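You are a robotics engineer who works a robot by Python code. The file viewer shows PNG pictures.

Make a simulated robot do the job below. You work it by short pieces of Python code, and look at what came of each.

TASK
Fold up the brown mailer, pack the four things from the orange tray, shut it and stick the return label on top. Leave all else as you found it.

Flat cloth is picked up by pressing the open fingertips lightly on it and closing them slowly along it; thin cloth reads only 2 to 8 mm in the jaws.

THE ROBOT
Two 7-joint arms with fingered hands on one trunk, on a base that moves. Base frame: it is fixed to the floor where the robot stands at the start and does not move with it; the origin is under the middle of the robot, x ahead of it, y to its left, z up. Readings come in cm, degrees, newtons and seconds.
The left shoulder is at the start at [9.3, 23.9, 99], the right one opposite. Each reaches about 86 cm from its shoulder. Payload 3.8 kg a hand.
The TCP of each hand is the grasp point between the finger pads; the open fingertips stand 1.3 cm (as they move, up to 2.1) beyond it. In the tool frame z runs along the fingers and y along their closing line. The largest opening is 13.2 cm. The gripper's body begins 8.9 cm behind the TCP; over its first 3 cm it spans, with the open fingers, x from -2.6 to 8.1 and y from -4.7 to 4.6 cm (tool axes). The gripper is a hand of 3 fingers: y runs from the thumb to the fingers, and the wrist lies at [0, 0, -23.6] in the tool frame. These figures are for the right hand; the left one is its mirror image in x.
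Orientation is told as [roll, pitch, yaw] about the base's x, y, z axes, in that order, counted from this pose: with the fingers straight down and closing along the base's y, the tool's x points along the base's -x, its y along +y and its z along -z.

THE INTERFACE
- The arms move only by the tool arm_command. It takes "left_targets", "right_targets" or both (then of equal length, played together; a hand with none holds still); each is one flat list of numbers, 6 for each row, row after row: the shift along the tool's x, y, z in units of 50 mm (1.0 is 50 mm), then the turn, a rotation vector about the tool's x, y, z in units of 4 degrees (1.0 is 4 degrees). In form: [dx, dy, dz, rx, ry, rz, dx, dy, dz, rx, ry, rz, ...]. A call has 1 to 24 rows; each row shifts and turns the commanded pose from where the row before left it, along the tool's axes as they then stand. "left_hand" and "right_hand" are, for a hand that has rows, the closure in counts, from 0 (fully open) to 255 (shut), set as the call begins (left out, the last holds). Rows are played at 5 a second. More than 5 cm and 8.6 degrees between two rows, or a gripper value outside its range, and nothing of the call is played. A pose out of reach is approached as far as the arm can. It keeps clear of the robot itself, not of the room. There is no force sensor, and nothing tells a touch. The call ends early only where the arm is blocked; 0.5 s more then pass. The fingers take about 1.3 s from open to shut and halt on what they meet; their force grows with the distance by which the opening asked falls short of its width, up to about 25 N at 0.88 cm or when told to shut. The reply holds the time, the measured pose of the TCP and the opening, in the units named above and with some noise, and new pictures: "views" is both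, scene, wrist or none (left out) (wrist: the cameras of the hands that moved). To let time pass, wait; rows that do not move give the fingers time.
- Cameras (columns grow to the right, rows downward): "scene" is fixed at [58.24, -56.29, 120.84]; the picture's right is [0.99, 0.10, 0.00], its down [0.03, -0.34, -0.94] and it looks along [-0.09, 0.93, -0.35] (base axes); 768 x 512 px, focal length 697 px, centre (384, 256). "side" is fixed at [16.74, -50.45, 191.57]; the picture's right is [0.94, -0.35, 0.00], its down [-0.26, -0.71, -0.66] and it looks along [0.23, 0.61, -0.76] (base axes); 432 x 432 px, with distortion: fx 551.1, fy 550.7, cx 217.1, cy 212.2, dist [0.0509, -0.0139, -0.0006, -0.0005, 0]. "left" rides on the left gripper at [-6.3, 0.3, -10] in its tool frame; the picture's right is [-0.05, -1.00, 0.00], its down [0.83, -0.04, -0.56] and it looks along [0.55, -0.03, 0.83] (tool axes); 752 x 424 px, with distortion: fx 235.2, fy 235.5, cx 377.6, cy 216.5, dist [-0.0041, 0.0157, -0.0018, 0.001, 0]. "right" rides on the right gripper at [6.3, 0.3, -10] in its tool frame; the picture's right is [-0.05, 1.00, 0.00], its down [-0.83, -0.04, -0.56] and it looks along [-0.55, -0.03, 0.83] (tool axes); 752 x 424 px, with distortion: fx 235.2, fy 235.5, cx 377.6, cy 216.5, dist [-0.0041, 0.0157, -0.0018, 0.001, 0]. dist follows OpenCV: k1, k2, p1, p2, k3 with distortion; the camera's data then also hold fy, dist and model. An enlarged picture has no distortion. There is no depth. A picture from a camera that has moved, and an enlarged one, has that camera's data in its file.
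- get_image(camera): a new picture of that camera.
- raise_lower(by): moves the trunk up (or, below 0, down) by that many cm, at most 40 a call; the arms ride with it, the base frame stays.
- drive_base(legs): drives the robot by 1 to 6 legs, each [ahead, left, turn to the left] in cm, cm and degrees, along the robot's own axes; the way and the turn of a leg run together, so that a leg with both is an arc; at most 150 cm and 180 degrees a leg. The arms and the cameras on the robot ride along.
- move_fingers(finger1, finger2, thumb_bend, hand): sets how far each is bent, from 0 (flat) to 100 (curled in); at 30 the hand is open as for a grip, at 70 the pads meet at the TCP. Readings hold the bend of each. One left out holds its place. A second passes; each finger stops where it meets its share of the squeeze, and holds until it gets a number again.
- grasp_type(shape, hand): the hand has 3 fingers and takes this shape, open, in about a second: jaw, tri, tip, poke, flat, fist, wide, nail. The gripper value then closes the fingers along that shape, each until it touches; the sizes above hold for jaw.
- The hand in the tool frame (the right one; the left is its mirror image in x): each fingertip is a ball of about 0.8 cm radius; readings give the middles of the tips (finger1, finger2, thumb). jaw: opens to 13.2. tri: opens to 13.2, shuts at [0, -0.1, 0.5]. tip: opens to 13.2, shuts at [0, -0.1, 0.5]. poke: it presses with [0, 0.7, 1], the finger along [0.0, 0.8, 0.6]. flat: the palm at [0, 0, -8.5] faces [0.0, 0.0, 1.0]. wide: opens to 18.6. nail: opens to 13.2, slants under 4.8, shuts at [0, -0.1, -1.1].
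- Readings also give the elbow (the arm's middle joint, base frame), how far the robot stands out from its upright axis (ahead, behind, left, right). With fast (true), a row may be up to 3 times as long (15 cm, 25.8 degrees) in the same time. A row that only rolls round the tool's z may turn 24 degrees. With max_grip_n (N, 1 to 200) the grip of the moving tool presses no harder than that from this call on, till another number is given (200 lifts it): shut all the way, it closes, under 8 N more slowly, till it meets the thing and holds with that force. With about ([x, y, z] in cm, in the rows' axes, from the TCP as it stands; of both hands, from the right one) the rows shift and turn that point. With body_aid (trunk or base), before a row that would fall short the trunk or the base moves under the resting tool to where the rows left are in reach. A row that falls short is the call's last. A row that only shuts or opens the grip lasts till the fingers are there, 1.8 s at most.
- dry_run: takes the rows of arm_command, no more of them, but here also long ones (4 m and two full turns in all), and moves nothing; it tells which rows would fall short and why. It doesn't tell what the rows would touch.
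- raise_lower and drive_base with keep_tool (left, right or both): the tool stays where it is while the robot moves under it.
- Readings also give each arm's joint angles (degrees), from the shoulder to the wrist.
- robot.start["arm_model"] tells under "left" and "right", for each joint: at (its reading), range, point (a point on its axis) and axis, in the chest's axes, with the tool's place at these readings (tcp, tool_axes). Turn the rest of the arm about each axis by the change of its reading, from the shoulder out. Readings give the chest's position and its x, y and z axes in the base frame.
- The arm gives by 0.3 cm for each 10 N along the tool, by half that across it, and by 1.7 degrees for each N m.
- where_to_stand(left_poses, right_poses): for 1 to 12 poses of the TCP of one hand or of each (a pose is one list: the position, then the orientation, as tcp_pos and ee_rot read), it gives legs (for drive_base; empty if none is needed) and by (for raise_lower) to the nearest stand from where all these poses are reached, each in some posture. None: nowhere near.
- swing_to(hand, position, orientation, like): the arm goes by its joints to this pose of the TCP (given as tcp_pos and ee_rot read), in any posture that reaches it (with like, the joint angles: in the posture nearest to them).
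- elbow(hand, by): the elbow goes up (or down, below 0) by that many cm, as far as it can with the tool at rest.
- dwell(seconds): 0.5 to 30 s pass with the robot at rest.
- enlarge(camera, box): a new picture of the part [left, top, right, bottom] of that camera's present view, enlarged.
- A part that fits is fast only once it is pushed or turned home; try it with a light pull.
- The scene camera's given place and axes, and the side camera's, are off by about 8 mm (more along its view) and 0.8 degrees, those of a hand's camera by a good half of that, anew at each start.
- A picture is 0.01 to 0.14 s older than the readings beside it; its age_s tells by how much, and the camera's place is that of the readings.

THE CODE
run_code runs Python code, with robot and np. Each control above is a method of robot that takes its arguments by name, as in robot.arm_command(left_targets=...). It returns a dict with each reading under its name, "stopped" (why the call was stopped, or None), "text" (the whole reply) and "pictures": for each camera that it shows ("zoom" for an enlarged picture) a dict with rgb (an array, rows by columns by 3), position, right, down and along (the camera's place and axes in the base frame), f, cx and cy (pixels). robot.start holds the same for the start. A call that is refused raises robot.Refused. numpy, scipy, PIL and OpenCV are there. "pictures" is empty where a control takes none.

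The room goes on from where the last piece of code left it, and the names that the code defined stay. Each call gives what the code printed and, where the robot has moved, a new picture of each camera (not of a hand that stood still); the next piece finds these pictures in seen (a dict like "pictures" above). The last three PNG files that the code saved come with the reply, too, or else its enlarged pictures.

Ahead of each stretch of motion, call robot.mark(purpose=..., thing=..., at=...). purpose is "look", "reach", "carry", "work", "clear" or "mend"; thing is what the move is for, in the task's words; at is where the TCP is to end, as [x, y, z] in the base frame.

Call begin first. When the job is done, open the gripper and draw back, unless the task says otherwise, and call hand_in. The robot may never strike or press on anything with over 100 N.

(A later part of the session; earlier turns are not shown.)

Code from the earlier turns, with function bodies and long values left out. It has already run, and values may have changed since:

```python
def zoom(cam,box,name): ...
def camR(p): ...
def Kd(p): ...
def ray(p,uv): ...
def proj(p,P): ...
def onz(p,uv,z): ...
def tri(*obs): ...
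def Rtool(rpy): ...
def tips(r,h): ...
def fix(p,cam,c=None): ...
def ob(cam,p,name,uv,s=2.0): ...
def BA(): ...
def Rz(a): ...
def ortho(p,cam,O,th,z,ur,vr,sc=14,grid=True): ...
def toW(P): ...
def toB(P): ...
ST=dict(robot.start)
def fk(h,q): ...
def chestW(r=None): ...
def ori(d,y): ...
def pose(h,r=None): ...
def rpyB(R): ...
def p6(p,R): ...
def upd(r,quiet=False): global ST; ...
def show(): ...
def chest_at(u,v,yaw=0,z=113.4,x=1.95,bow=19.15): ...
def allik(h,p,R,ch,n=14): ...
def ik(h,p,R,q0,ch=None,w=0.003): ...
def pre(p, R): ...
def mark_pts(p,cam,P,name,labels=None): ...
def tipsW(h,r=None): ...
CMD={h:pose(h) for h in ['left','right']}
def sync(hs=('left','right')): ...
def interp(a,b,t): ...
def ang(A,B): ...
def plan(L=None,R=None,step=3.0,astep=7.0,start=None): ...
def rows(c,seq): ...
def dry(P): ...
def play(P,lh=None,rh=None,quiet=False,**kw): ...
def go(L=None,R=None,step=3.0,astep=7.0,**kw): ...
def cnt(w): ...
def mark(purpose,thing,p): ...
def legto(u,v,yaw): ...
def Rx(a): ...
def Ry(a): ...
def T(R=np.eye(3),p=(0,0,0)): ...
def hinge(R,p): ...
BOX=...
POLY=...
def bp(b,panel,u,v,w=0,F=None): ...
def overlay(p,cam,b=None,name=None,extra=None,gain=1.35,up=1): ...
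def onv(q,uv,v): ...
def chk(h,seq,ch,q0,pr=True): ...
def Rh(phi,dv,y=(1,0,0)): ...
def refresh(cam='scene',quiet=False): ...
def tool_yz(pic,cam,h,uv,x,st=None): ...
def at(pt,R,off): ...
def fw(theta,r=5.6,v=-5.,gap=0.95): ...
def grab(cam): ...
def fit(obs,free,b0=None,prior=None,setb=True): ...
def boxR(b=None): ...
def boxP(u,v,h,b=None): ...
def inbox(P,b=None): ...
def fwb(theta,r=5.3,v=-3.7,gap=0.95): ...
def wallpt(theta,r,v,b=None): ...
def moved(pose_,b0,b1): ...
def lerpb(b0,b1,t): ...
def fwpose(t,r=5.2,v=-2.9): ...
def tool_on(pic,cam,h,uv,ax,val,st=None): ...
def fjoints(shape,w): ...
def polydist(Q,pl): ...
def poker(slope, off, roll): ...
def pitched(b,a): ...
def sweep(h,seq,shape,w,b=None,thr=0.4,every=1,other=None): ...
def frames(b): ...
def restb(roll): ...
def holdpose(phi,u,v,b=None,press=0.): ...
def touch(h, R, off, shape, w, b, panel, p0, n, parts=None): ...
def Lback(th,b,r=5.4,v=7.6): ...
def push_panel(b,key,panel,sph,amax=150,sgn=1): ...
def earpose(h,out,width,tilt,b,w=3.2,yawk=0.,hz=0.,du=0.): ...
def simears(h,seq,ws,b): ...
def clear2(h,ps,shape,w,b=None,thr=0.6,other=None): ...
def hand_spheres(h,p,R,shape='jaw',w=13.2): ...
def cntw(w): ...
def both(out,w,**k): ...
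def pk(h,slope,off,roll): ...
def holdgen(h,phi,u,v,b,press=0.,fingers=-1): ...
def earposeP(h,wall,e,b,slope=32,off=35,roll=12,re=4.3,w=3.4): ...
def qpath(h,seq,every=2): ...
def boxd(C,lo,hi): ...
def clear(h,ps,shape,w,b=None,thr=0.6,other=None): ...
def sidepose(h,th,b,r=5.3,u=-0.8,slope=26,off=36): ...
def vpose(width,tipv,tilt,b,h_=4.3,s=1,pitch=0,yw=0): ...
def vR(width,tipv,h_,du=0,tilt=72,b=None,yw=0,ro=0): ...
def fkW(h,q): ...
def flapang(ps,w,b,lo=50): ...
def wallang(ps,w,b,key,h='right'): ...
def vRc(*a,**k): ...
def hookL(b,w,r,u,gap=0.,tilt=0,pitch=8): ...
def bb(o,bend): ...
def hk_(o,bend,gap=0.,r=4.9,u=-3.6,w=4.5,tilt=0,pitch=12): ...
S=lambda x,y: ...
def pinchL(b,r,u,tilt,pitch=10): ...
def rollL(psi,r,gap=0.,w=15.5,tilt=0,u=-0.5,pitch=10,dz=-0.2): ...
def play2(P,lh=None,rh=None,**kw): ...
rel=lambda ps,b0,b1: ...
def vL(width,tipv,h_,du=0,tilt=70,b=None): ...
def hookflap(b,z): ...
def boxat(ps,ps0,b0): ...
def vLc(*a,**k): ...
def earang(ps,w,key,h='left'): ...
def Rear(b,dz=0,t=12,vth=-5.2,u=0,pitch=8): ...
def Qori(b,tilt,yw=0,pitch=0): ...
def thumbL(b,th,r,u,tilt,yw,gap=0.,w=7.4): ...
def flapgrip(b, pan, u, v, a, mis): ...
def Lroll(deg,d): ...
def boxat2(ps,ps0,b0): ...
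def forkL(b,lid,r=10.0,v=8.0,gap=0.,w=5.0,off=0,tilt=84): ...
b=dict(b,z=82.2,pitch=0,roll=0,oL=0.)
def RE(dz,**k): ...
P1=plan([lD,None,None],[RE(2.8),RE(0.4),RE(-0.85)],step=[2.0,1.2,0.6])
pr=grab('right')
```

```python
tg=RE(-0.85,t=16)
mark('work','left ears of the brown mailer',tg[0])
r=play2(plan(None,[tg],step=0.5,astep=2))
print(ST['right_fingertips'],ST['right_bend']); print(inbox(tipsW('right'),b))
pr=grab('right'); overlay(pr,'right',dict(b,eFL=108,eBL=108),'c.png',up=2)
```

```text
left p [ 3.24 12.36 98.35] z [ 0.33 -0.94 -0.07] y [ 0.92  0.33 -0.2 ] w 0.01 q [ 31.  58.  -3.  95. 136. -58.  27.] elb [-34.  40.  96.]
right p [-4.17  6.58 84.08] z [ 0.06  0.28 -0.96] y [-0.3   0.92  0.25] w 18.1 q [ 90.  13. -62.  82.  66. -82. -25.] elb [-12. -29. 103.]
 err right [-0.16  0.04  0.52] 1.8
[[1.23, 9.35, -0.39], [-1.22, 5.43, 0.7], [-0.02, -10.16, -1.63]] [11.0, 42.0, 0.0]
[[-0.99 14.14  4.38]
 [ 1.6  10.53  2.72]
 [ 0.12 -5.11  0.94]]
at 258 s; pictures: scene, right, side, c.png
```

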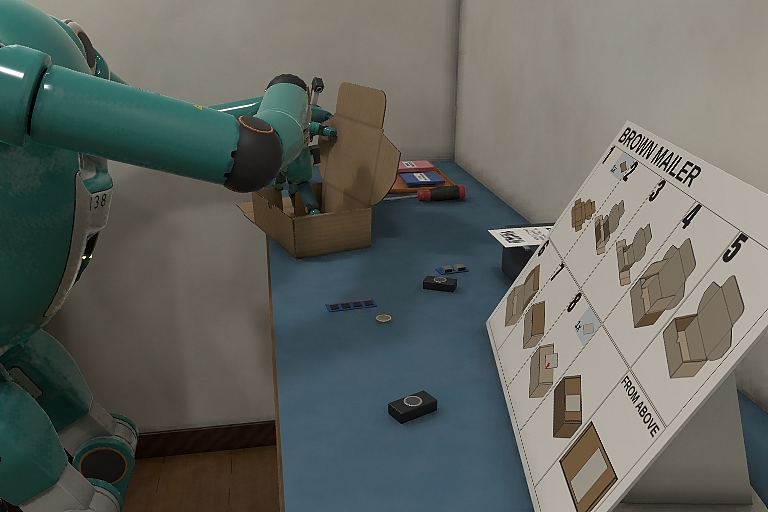

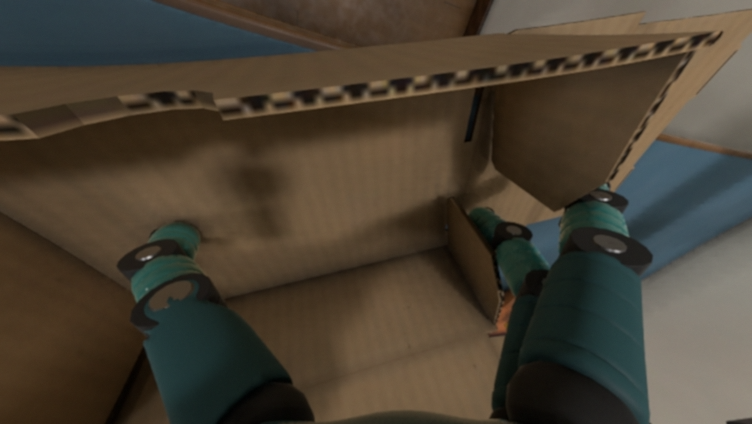

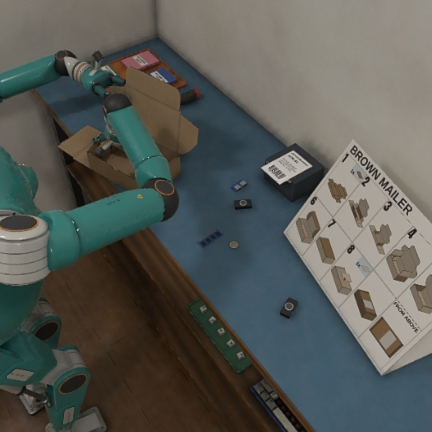

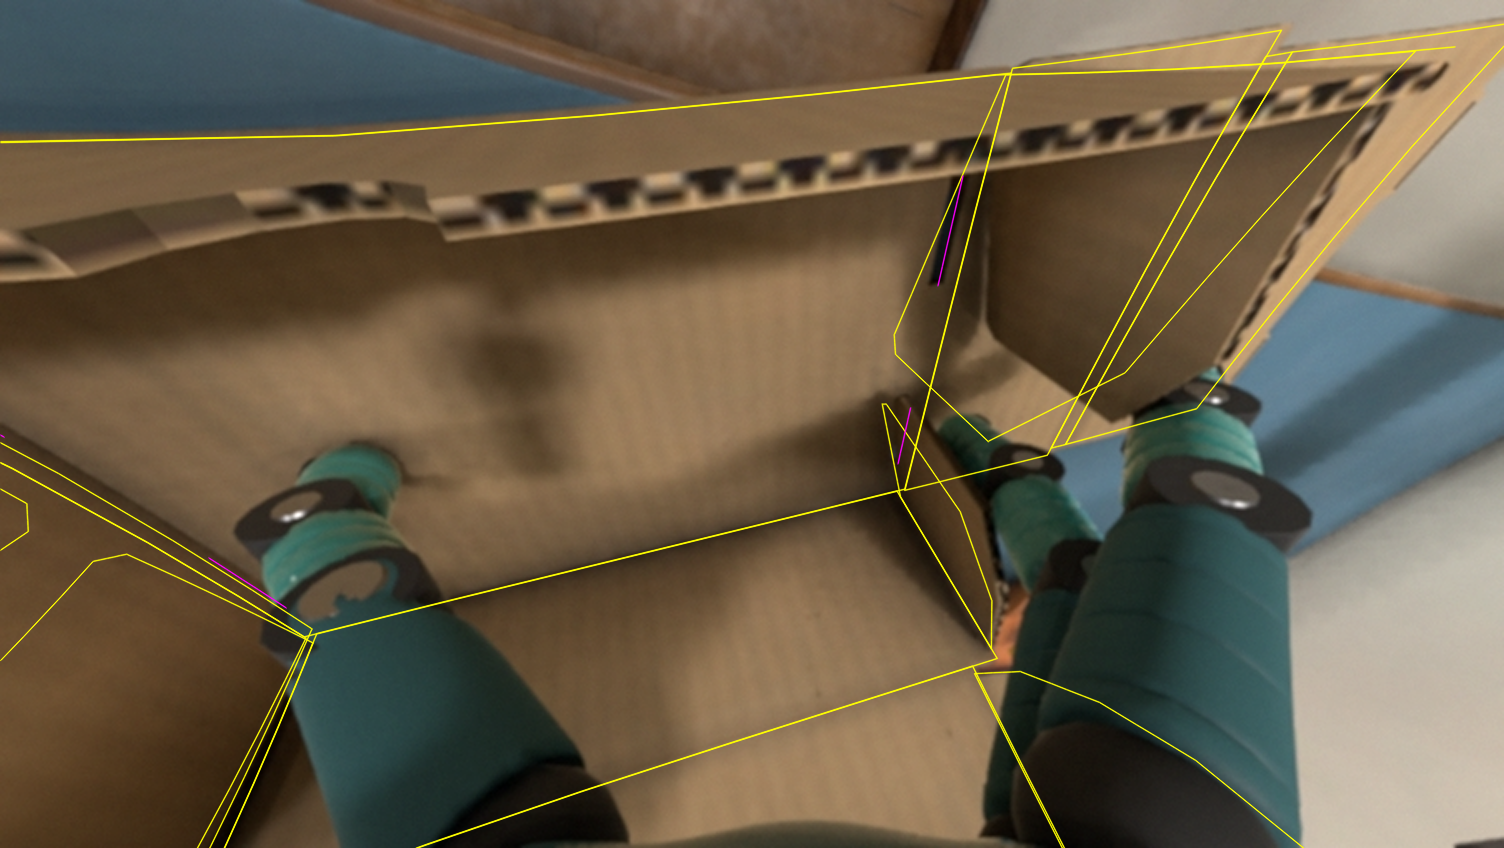

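```python
tg=RE(-0.85,t=19)
mark('mend','left front ear of the brown mailer',tg[0])
r=upd(robot.move_fingers(finger1=3,hand='right'),True)
r=play2(plan(None,[tg],step=0.6,astep=3))
print(ST['right_fingertips'],ST['right_bend']); print(inbox(tipsW('right'),b))
zoom('scene',[230,160,330,240],'b.png'); zoom('right',[450,80,702,300],'a.png')
```

```text
left p [ 3.24 12.36 98.34] z [ 0.33 -0.94 -0.07] y [ 0.92  0.33 -0.2 ] w 0.01 q [ 31.  58.  -3.  95. 136. -58.  27.] elb [-34.  40.  96.]
right p [-4.18  6.32 84.62] z [ 0.05  0.32 -0.95] y [-0.3   0.91  0.29] w 18.68 q [ 89.  15. -60.  84.  67. -81. -25.] elb [-12. -30. 103.]
 err right [-0.2  -0.14  0.53] 2.1
[[1.17, 9.98, -0.97], [-1.16, 3.54, 0.6], [-0.02, -10.07, -1.64]] [4.0, 53.0, 0.0]
[[-1.12 14.21  6.08]
 [ 1.44  8.41  3.04]
 [ 0.04 -5.21  1.04]]
at 260 s; pictures: scene, right, side, b.png, a.png
```

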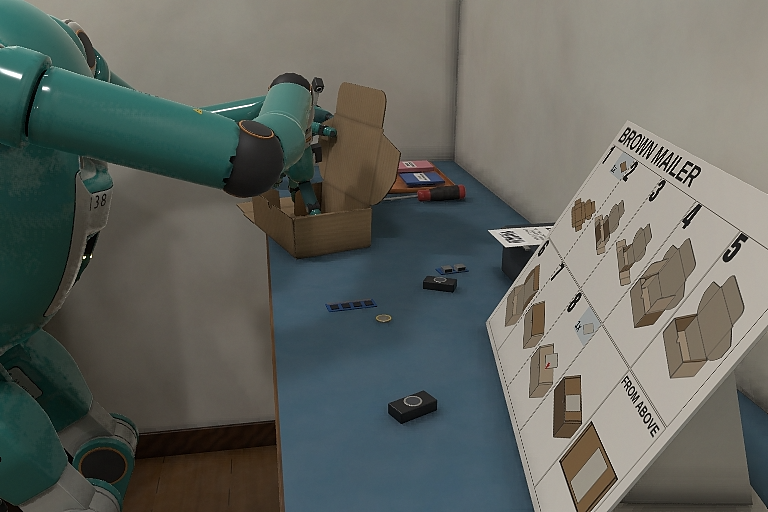

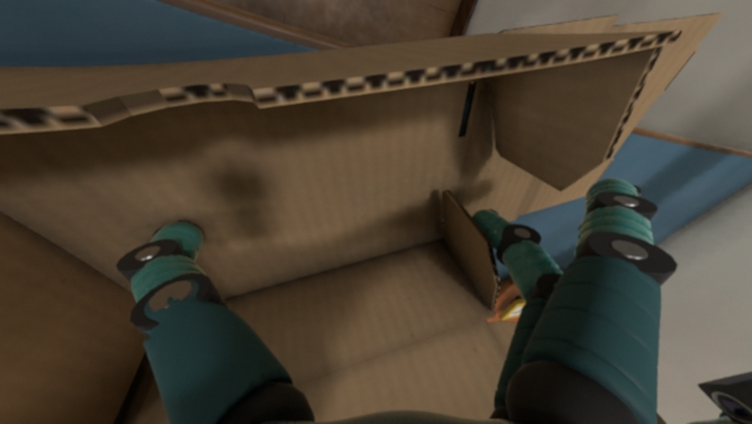

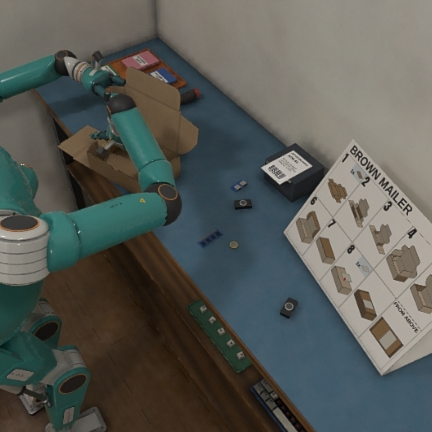

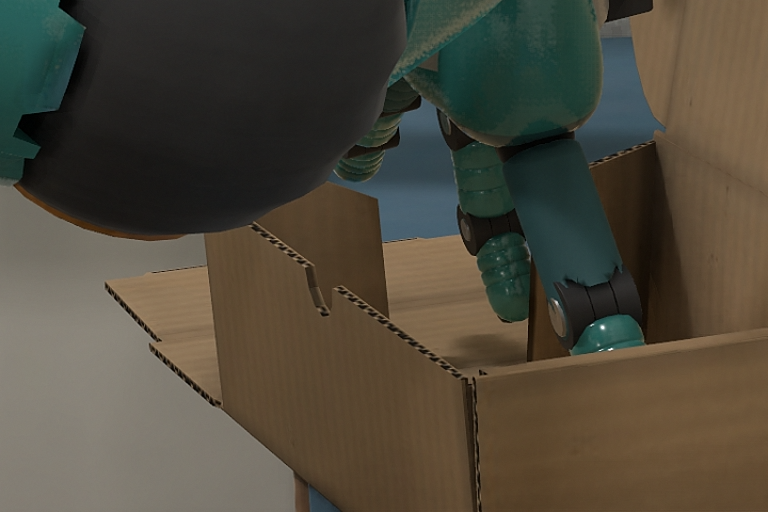

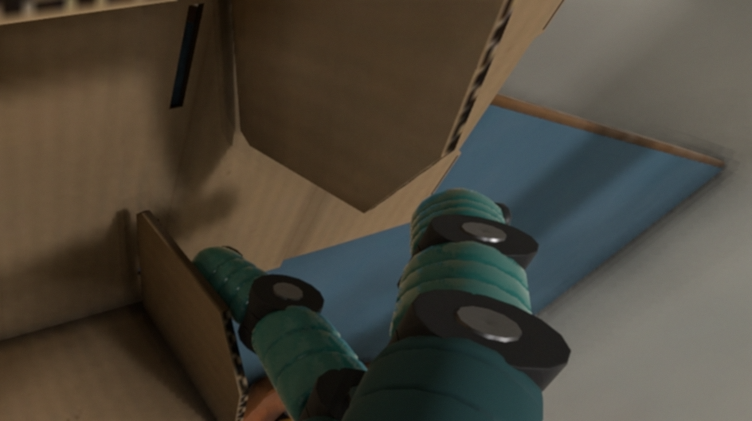

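```python
mark('work','left front ear of the brown mailer',CMD['right'][0])
r=upd(robot.move_fingers(finger1=47,hand='right'))
print(ST['right_fingertips'],ST['right_bend']); print(inbox(tipsW('right'),b))
pr=grab('right'); overlay(pr,'right',dict(b,eFL=108,eBL=116),'c.png',up=2)
```

```text
left p [ 3.23 12.36 98.34] z [ 0.33 -0.94 -0.07] y [ 0.92  0.33 -0.2 ] w 0.01 q [ 31.  58.  -3.  95. 136. -58.  27.] elb [-34.  40.  96.]
right p [-4.2   6.33 84.66] z [ 0.05  0.32 -0.95] y [-0.3   0.91  0.29] w 15.04 q [ 89.  15. -60.  84.  68. -81. -26.] elb [-12. -30. 103.]
[[1.2, 6.18, 0.86], [-1.21, 5.62, 0.44], [-0.02, -10.07, -1.64]] [37.0, 41.0, 0.0]
[[-0.89 11.11  3.3 ]
 [ 1.44 10.36  3.87]
 [ 0.02 -5.2   1.05]]
at 262 s; pictures: scene, right, side, c.png
```

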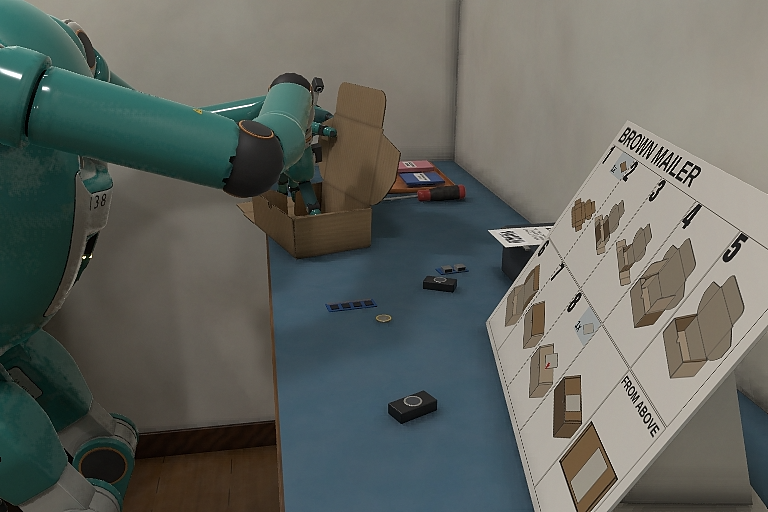

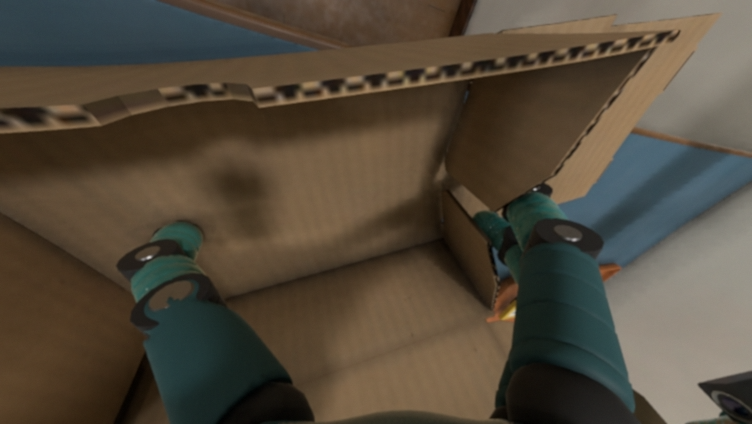

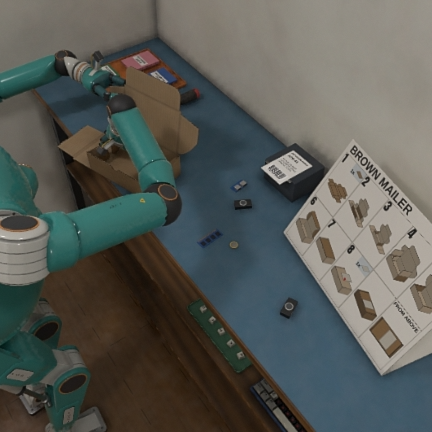

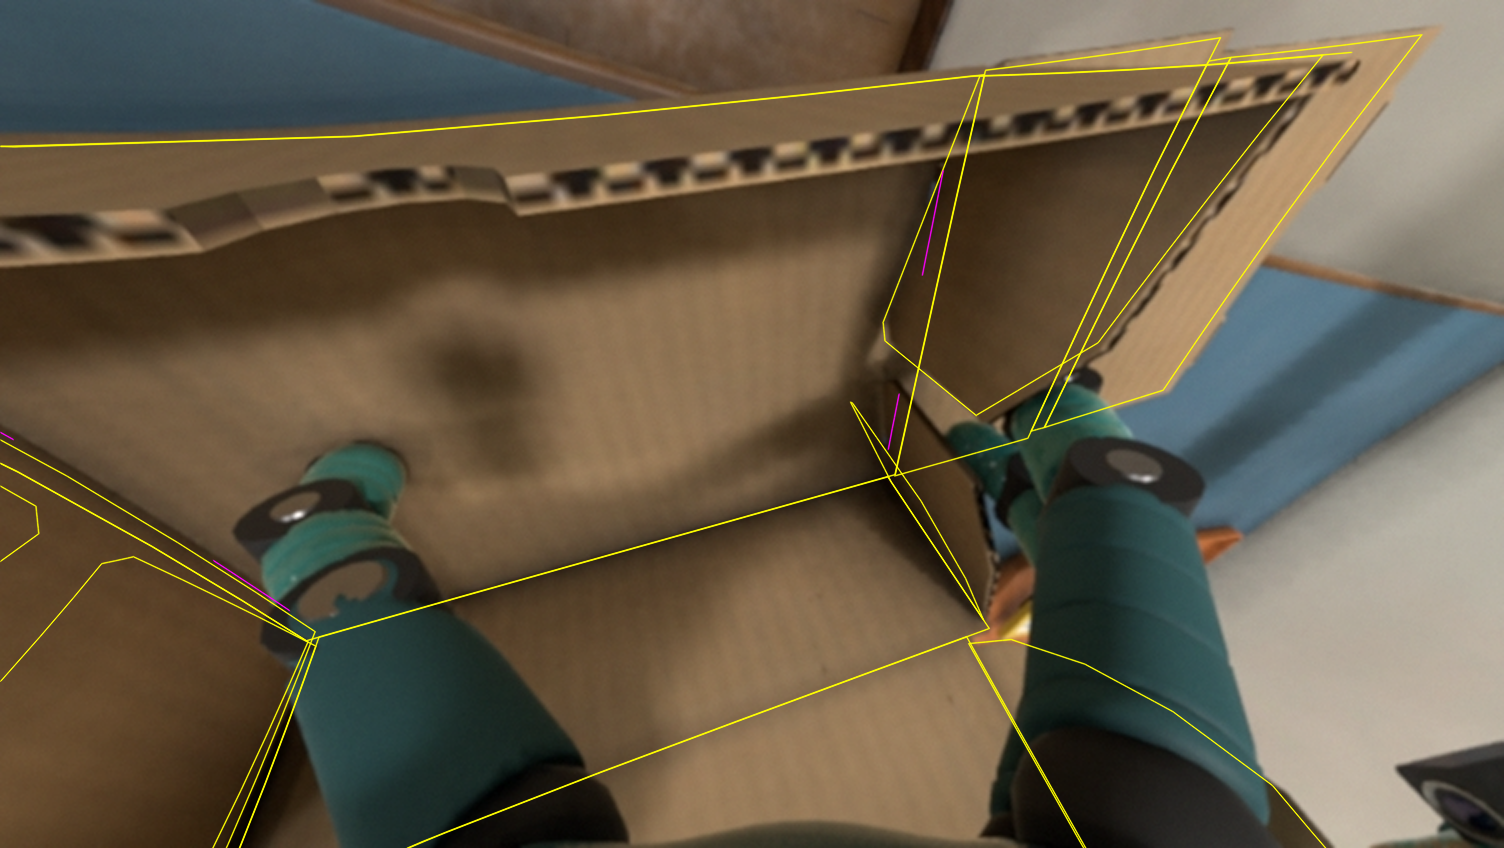

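```python
def rsph(ps,wf,curl=False):
    C,r_,N=hand_spheres('right',ps[0],ps[1],'wide',18.5); C2,r2,_=hand_spheres('right',ps[0],ps[1],'wide',wf)
    m=np.array([n[0]=='f' for n in N]); C[m]=C2[m]
    if curl:
        J=np.array([[3,-9],[2.9,-3.8],[0,-2.2],[-2.2,-2.0]]); k=0; idx=np.where(m)[0]
        for x in (1.2,-1.2):
            for i in range(3):
                for t in (0,.33,.66):
                    q=J[i]+(J[i+1]-J[i])*t; C[idx[k]]=ps[1]@[x,q[0],q[1]]+ps[0]; k+=1
            C[idx[k]]=ps[1]@[x,J[3,0],J[3,1]]+ps[0]; k+=1
    return C,r_,N
def hh(ps,w,RS):
    C,r_,N=hand_spheres('left',ps[0],ps[1],'wide',w); D=np.linalg.norm(C[:,None]-RS[0][None],axis=-1)-RS[1]-r_[:,None]
    i,j=np.unravel_index(np.argmin(D),D.shape); return round(float(D[i,j]),1),N[i],RS[2][j]
def sphbox(RS,b,thr=0.6):
    F=frames(b); out={}
    for k,pl in POLY.items():
        d=polydist((RS[0]-F[k][:3,3])@F[k][:3,:3],pl)-RS[1]; i=np.argmin(d)
        if d[i]<thr: out[k]=(RS[2][i],round(float(d[i]),2))
    return out
b.update(eFL=103,eBL=103); BOX.update(b)
W0=5.2
RSn=rsph(pose('right'),10.5)
l0=CMD['left']; la=(l0[0]-l0[1][:,2]*10.5+[0,0,0.3],l0[1])
ls,_=thumbL(b,0,11,-4.3,80,22,1.3,W0)
hz=ls[1][:,2].copy(); hz[2]=0; hz/=np.linalg.norm(hz)
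lpre=(ls[0]-hz*7.0,ls[1])
lm=interp(la,lpre,0.5); lm=(lm[0]+boxR(b)@[-2.5,3.0,2.0],lm[1])
PL1=plan([la,lm,lpre,ls],None,step=[3,3.5,3.5,2],astep=8)
print(len(PL1['left'])); sweep('left',PL1['left'],'wide',W0,b,thr=2.0)
print([hh(x,W0,RSn) for x in PL1['left'][:6]])
qpath('left',PL1['left'])
for x in (la,lm,lpre,ls): print(x[0],inbox(x[0],b))
```

```text
22
   left 2 {'dL': ('f2_tip', 1.97)}
   left 19 {'iL': ('th_tip', 1.39)}
   left 20 {'iL': ('th_tip', 1.36)}
   left 21 {'iL': ('th_tip', 1.36)}
[(6.8, 'th_tip', 'palm'), (8.4, 'th_tip', 'f2_p'), (9.9, 'th_tip', 'f2_m'), (11.7, 'th_tip', 'f2_m'), (11.3, 'th_tip', 'f2_m'), (11.3, 'th_tip', 'f2_m')]
left q min [-11.  22.   0.  90. 108. -78. -82.] max [ 28.  62.  38. 113. 142. -61.  25.] err 0.0 elbow z min 85.0 v ext 42.0
[-0.38 22.43 98.67] [ 8.79 19.05 16.47]
[-12.57  26.5   93.01] [-1.56 26.67 10.81]
[-18.15  26.4   83.34] [-6.9  28.3   1.14]
[-13.66  21.03  83.34] [-4.28 21.8   1.14]
at 262 s; pictures: none, as the robot has not moved
```

```python
mark('reach','left side flap of the brown mailer',ls[0])
rp=RE(-1.2,t=19.5)
PL1={'left':[l0]+PL1['left']}; PL1['right']=[rp]*len(PL1['left'])
r=play2(PL1,lh=cntw(W0))
print(ST['right_fingertips'],ST['right_bend']); print(inbox(tipsW('right'),b)); print(inbox(tipsW('left'),b))
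pl=grab('left'); pr=grab('right'); overlay(pl,'left',b,'a.png',up=2); overlay(pr,'right',b,'c.png',up=2)
```

```text
left p [-13.41  21.    83.53] z [ 0.63 -0.76 -0.17] y [ 0.11 -0.13  0.99] w 5.11 q [ -7.  22.  31. 113. 108. -72. -77.] elb [-56.  27.  86.]
right p [-4.23  6.37 84.59] z [ 0.05  0.32 -0.95] y [-0.3   0.91  0.29] w 14.31 q [ 88.  15. -60.  84.  67. -81. -25.] elb [-12. -30. 103.]
 err left [ 0.25 -0.03  0.19] 0.4
 err right [-0.25 -0.08  0.76] 2.7
[[1.16, 5.38, 1.01], [-1.23, 5.69, 0.52], [0.0, -10.27, -1.62]] [41.0, 40.0, 0.0]
[[-0.85 10.43  2.83]
 [ 1.44 10.5   3.73]
 [ 0.04 -5.34  0.93]]
[[-4.81 20.26  4.55]
 [-2.59 21.21  4.49]
 [-4.1  21.94 -2.19]]
at 267 s; pictures: scene, right, left, side, a.png, c.png
```

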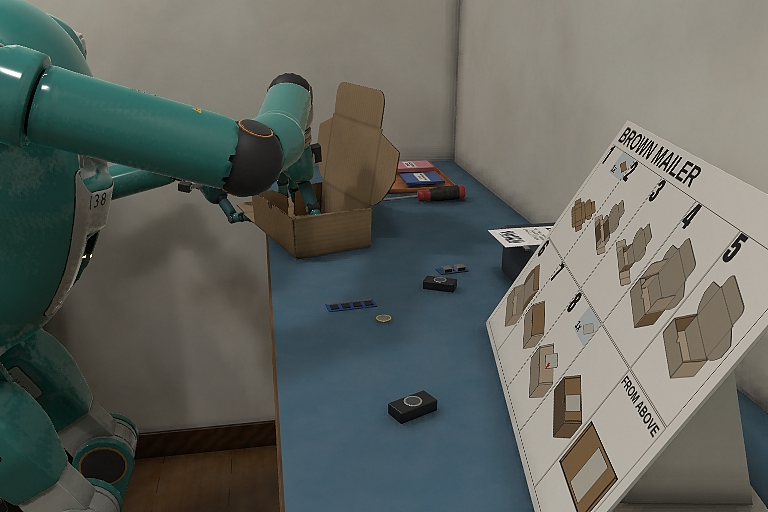

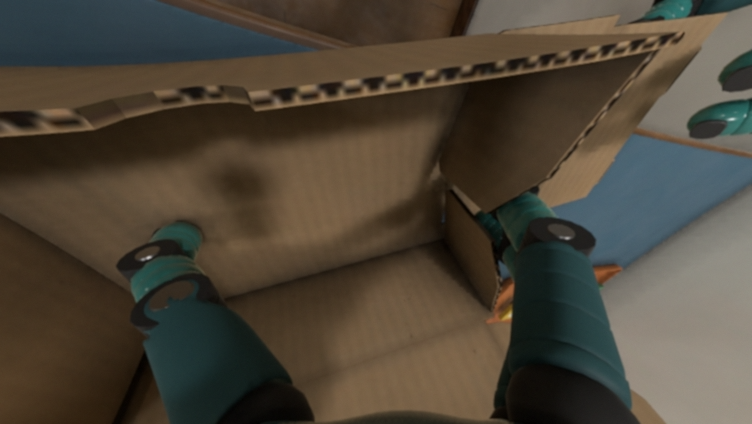

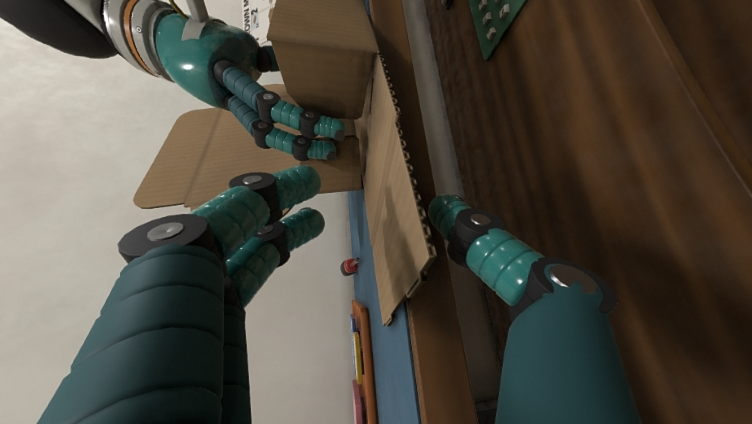

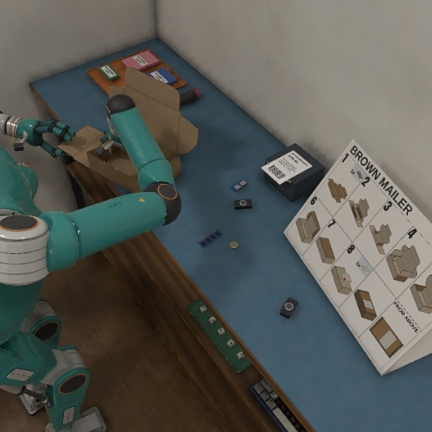

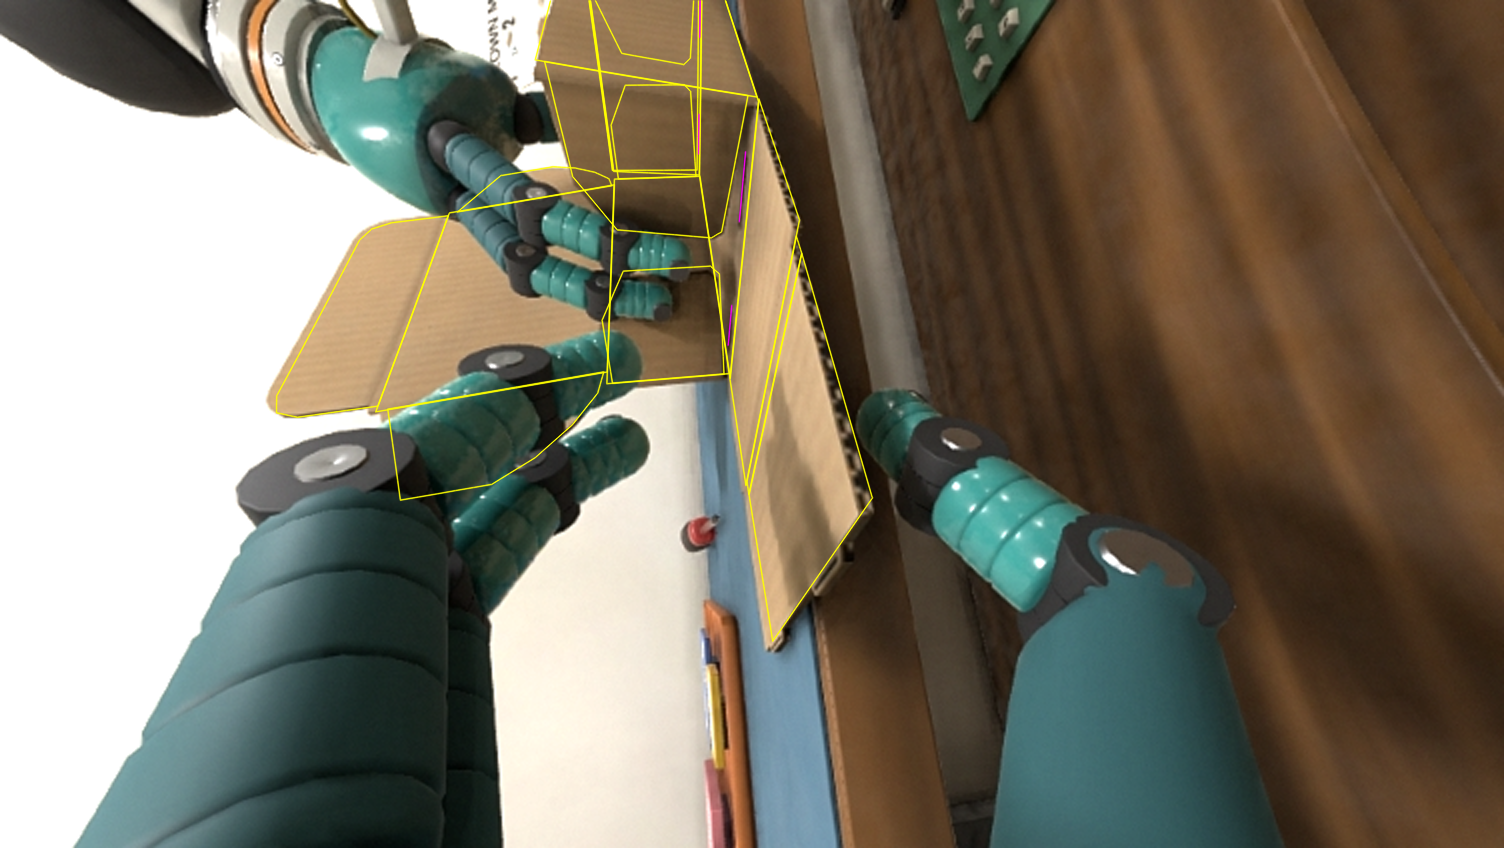

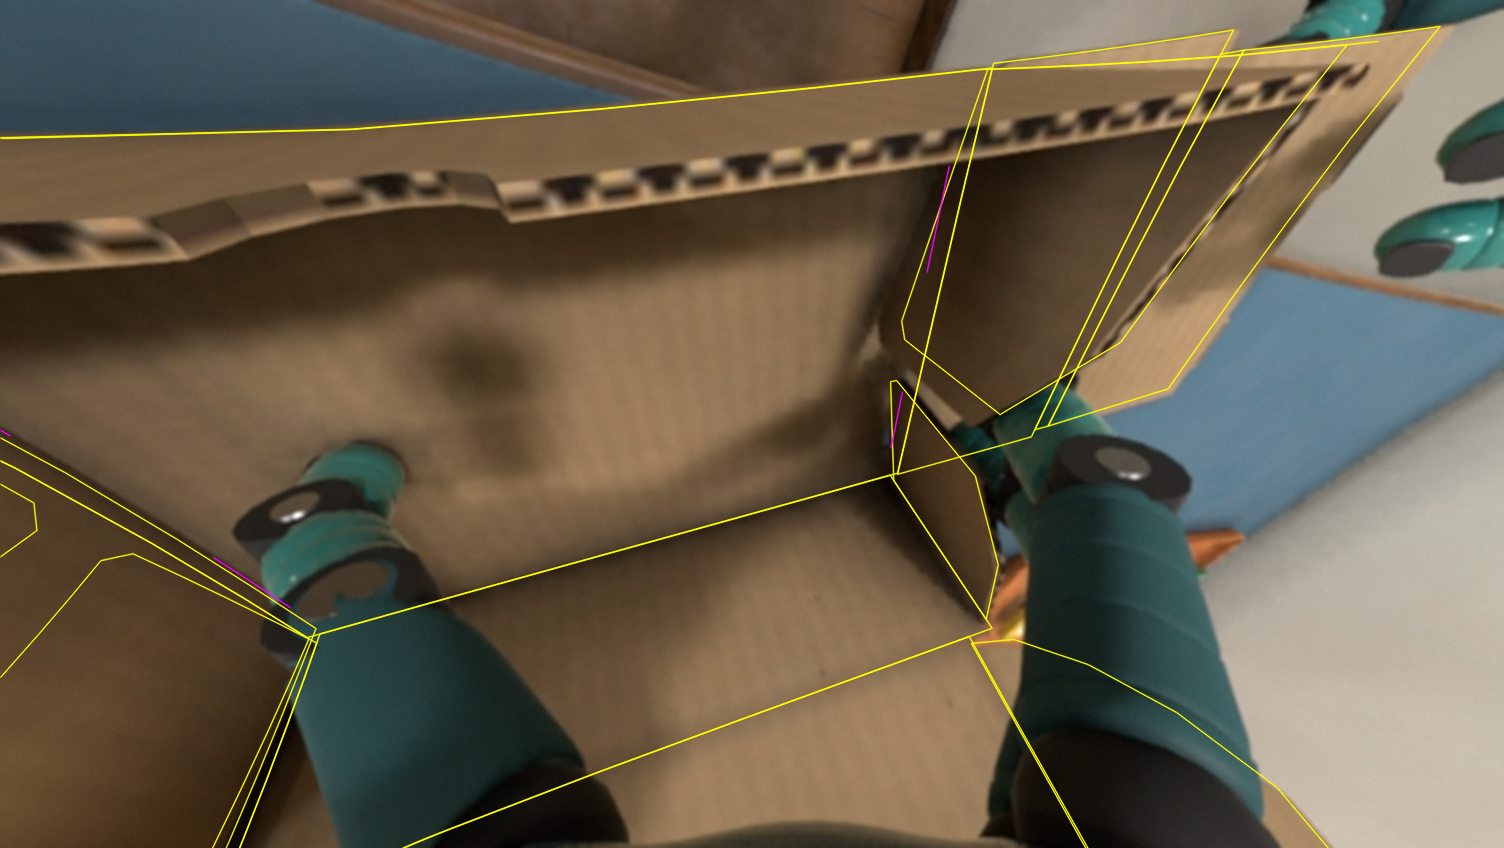

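```python
cL=np.array([-0.2,0.03,-0.2])
def TL(th,r,u,tilt,yw,gap=0):
    (p,R),bb=thumbL(b,th,r,u,tilt,yw,gap,W0); return (p+cL,R),bb
K=np.array([[0,11,-4.3,80,22],[14,11,-4.3,80,22],[40,10.6,-2.6,85,21],[66,10.2,-1.0,94,19],[87,9.8,-0.6,102,18]])
ths=np.r_[0,np.arange(4.5,87.1,4.125)]
seq=[TL(t,*[np.interp(t,K[:,0],K[:,k]) for k in range(1,5)]) for t in ths]
K2=[(87,8.9,-0.6,103,18),(87,8.0,-0.6,103,18),(87.5,7.1,-0.6,102,17),(88,6.2,-0.6,98,16),(88.5,5.4,-0.6,94,14)]
seq+=[TL(*k) for k in K2]
RSn=rsph(pose('right'),9.3)
for i,(ps,bb) in enumerate(seq):
    q=(ps[0]-cL,ps[1]); C,r_,N=hand_spheres('left',*q,'wide',W0); m=np.array([not n.startswith('th_tip') for n in N]); mf=np.array([n[0]=='f' for n in N])
    F=frames(bb); df=min((polydist((C[mf]-F[k][:3,3])@F[k][:3,:3],POLY[k])-r_[mf]).min() for k in ('iL','oL'))
    print(i,round(bb['oL']),clear('left',q,'wide',W0,bb,1.5),'fing',round(df,1),hh(q,W0,RSn)[0])
print(np.round([np.linalg.norm(seq[i+1][0][0]-seq[i][0][0]) for i in range(len(seq)-1)],1))
qpath('left',[s[0] for s in seq]);
```

```text
0 0 {'iL': ('th_tip', 0.06)} fing 4.8 9.0
1 4 {'iL': ('th_tip', 0.06)} fing 4.8 9.1
2 9 {'iL': ('th_tip', 0.06)} fing 4.8 9.2
3 13 {'iL': ('th_tip', 0.06)} fing 4.7 9.3
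4 17 {'iL': ('th_tip', 0.06)} fing 4.6 9.4
5 21 {'iL': ('th_tip', 0.06)} fing 4.5 9.5
6 25 {'iL': ('th_tip', 0.06)} fing 4.3 9.4
7 29 {'iL': ('th_tip', 0.06)} fing 4.1 9.0
8 33 {'iL': ('th_tip', 0.06)} fing 3.9 8.5
9 38 {'iL': ('th_tip', 0.06)} fing 3.6 8.1
10 42 {'iL': ('th_tip', 0.06)} fing 3.3 7.6
11 46 {'iL': ('th_tip', 0.06)} fing 3.1 7.1
12 50 {'iL': ('th_tip', 0.06)} fing 2.8 6.7
13 54 {'iL': ('th_tip', 0.06)} fing 2.6 6.2
14 58 {'iL': ('th_tip', 0.06)} fing 2.4 5.8
15 62 {'iL': ('th_tip', 0.06)} fing 2.2 5.4
16 66 {'iL': ('th_tip', 0.06)} fing 2.1 5.0
17 70 {'iL': ('th_tip', 0.06)} fing 2.0 4.4
18 75 {'iL': ('th_tip', 0.06)} fing 1.9 3.8
19 79 {'iL': ('th_tip', 0.06)} fing 1.9 3.2
20 83 {'iL': ('th_tip', 0.06)} fing 2.0 2.6
21 87 {'bL': ('th_d', 1.46), 'iL': ('th_tip', 0.06)} fing 2.2 2.0
22 87 {'oL': ('th_d', 1.36), 'bL': ('th_tip', 0.86), 'iL': ('th_tip', 0.06)} fing 1.5 1.7
23 87 {'oL': ('th_tip', 0.7), 'bL': ('th_tip', 0.23), 'iL': ('th_tip', 0.06)} fing 1.0 1.5
24 88 {'oL': ('th_tip', 0.14), 'bL': ('th_tip', 0.06), 'iL': ('th_tip', 0.1)} fing 0.8 0.9
25 88 {'oL': ('th_tip', 0.06), 'bL': ('th_tip', 0.18), 'iL': ('f1_tip', 0.4)} fing 0.4 0.4
26 88 {'oL': ('th_tip', 0.06), 'bL': ('th_tip', 0.7), 'iL': ('f1_tip', 0.05)} fing 0.1 0.1
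[0.9 0.8 0.8 0.8 0.8 0.8 0.8 0.8 0.8 0.8 0.7 0.7 0.7 0.7 0.7 0.7 0.6 0.6 0.6 0.6 0.6 0.9 0.9 0.9 0.9 0.8]
left q min [ -8.  15.  25. 112. 108. -72. -78.] max [  6.  25.  34. 121. 117. -67. -66.] err 0.0 elbow z min 82.0 v ext 29.0
at 267 s; pictures: none, as the robot has not moved
```

```python
P={'left':[interp(CMD['left'],seq[0][0],0.55)]+[s[0] for s in seq[:21]]}
mark('work','left side wall of the brown mailer',P['left'][-1][0])
r=play2(P)
print(ST['right_fingertips'],ST['right_bend']); print(inbox(tipsW('right'),b)); print(inbox(tipsW('left'),b))
bb=seq[20][1]
pl=grab('left'); pr=grab('right'); sc=grab('scene'); overlay(pl,'left',bb,'a.png',up=2); overlay(pr,'right',bb,'c.png',up=2)
z=zoom('scene',[200,120,400,270],'b.png'); overlay(z,'scene',bb,'b.png')
```

```text
left p [-8.5  14.73 95.25] z [ 0.58 -0.8   0.18] y [-0.11  0.14  0.98] w 5.06 q [  5.  17.  28. 118. 115. -67. -71.] elb [-50.  25.  82.]
right p [-4.22  6.36 84.59] z [ 0.05  0.32 -0.95] y [-0.3   0.91  0.29] w 14.3 q [ 88.  15. -60.  84.  67. -81. -25.] elb [-12. -30. 103.]
 err left [-0.07 -0.06  0.33] 0.2
[[1.16, 5.38, 1.01], [-1.23, 5.69, 0.52], [0.0, -10.27, -1.62]] [42.0, 40.0, 0.0]
[[-0.85 10.42  2.83]
 [ 1.44 10.49  3.73]
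 [ 0.05 -5.35  0.93]]
[[-2.52 13.95 16.44]
 [-0.24 14.72 16.36]
 [-0.97 13.3   9.66]]
at 272 s; pictures: scene, left, side, a.png, c.png, b.png
```

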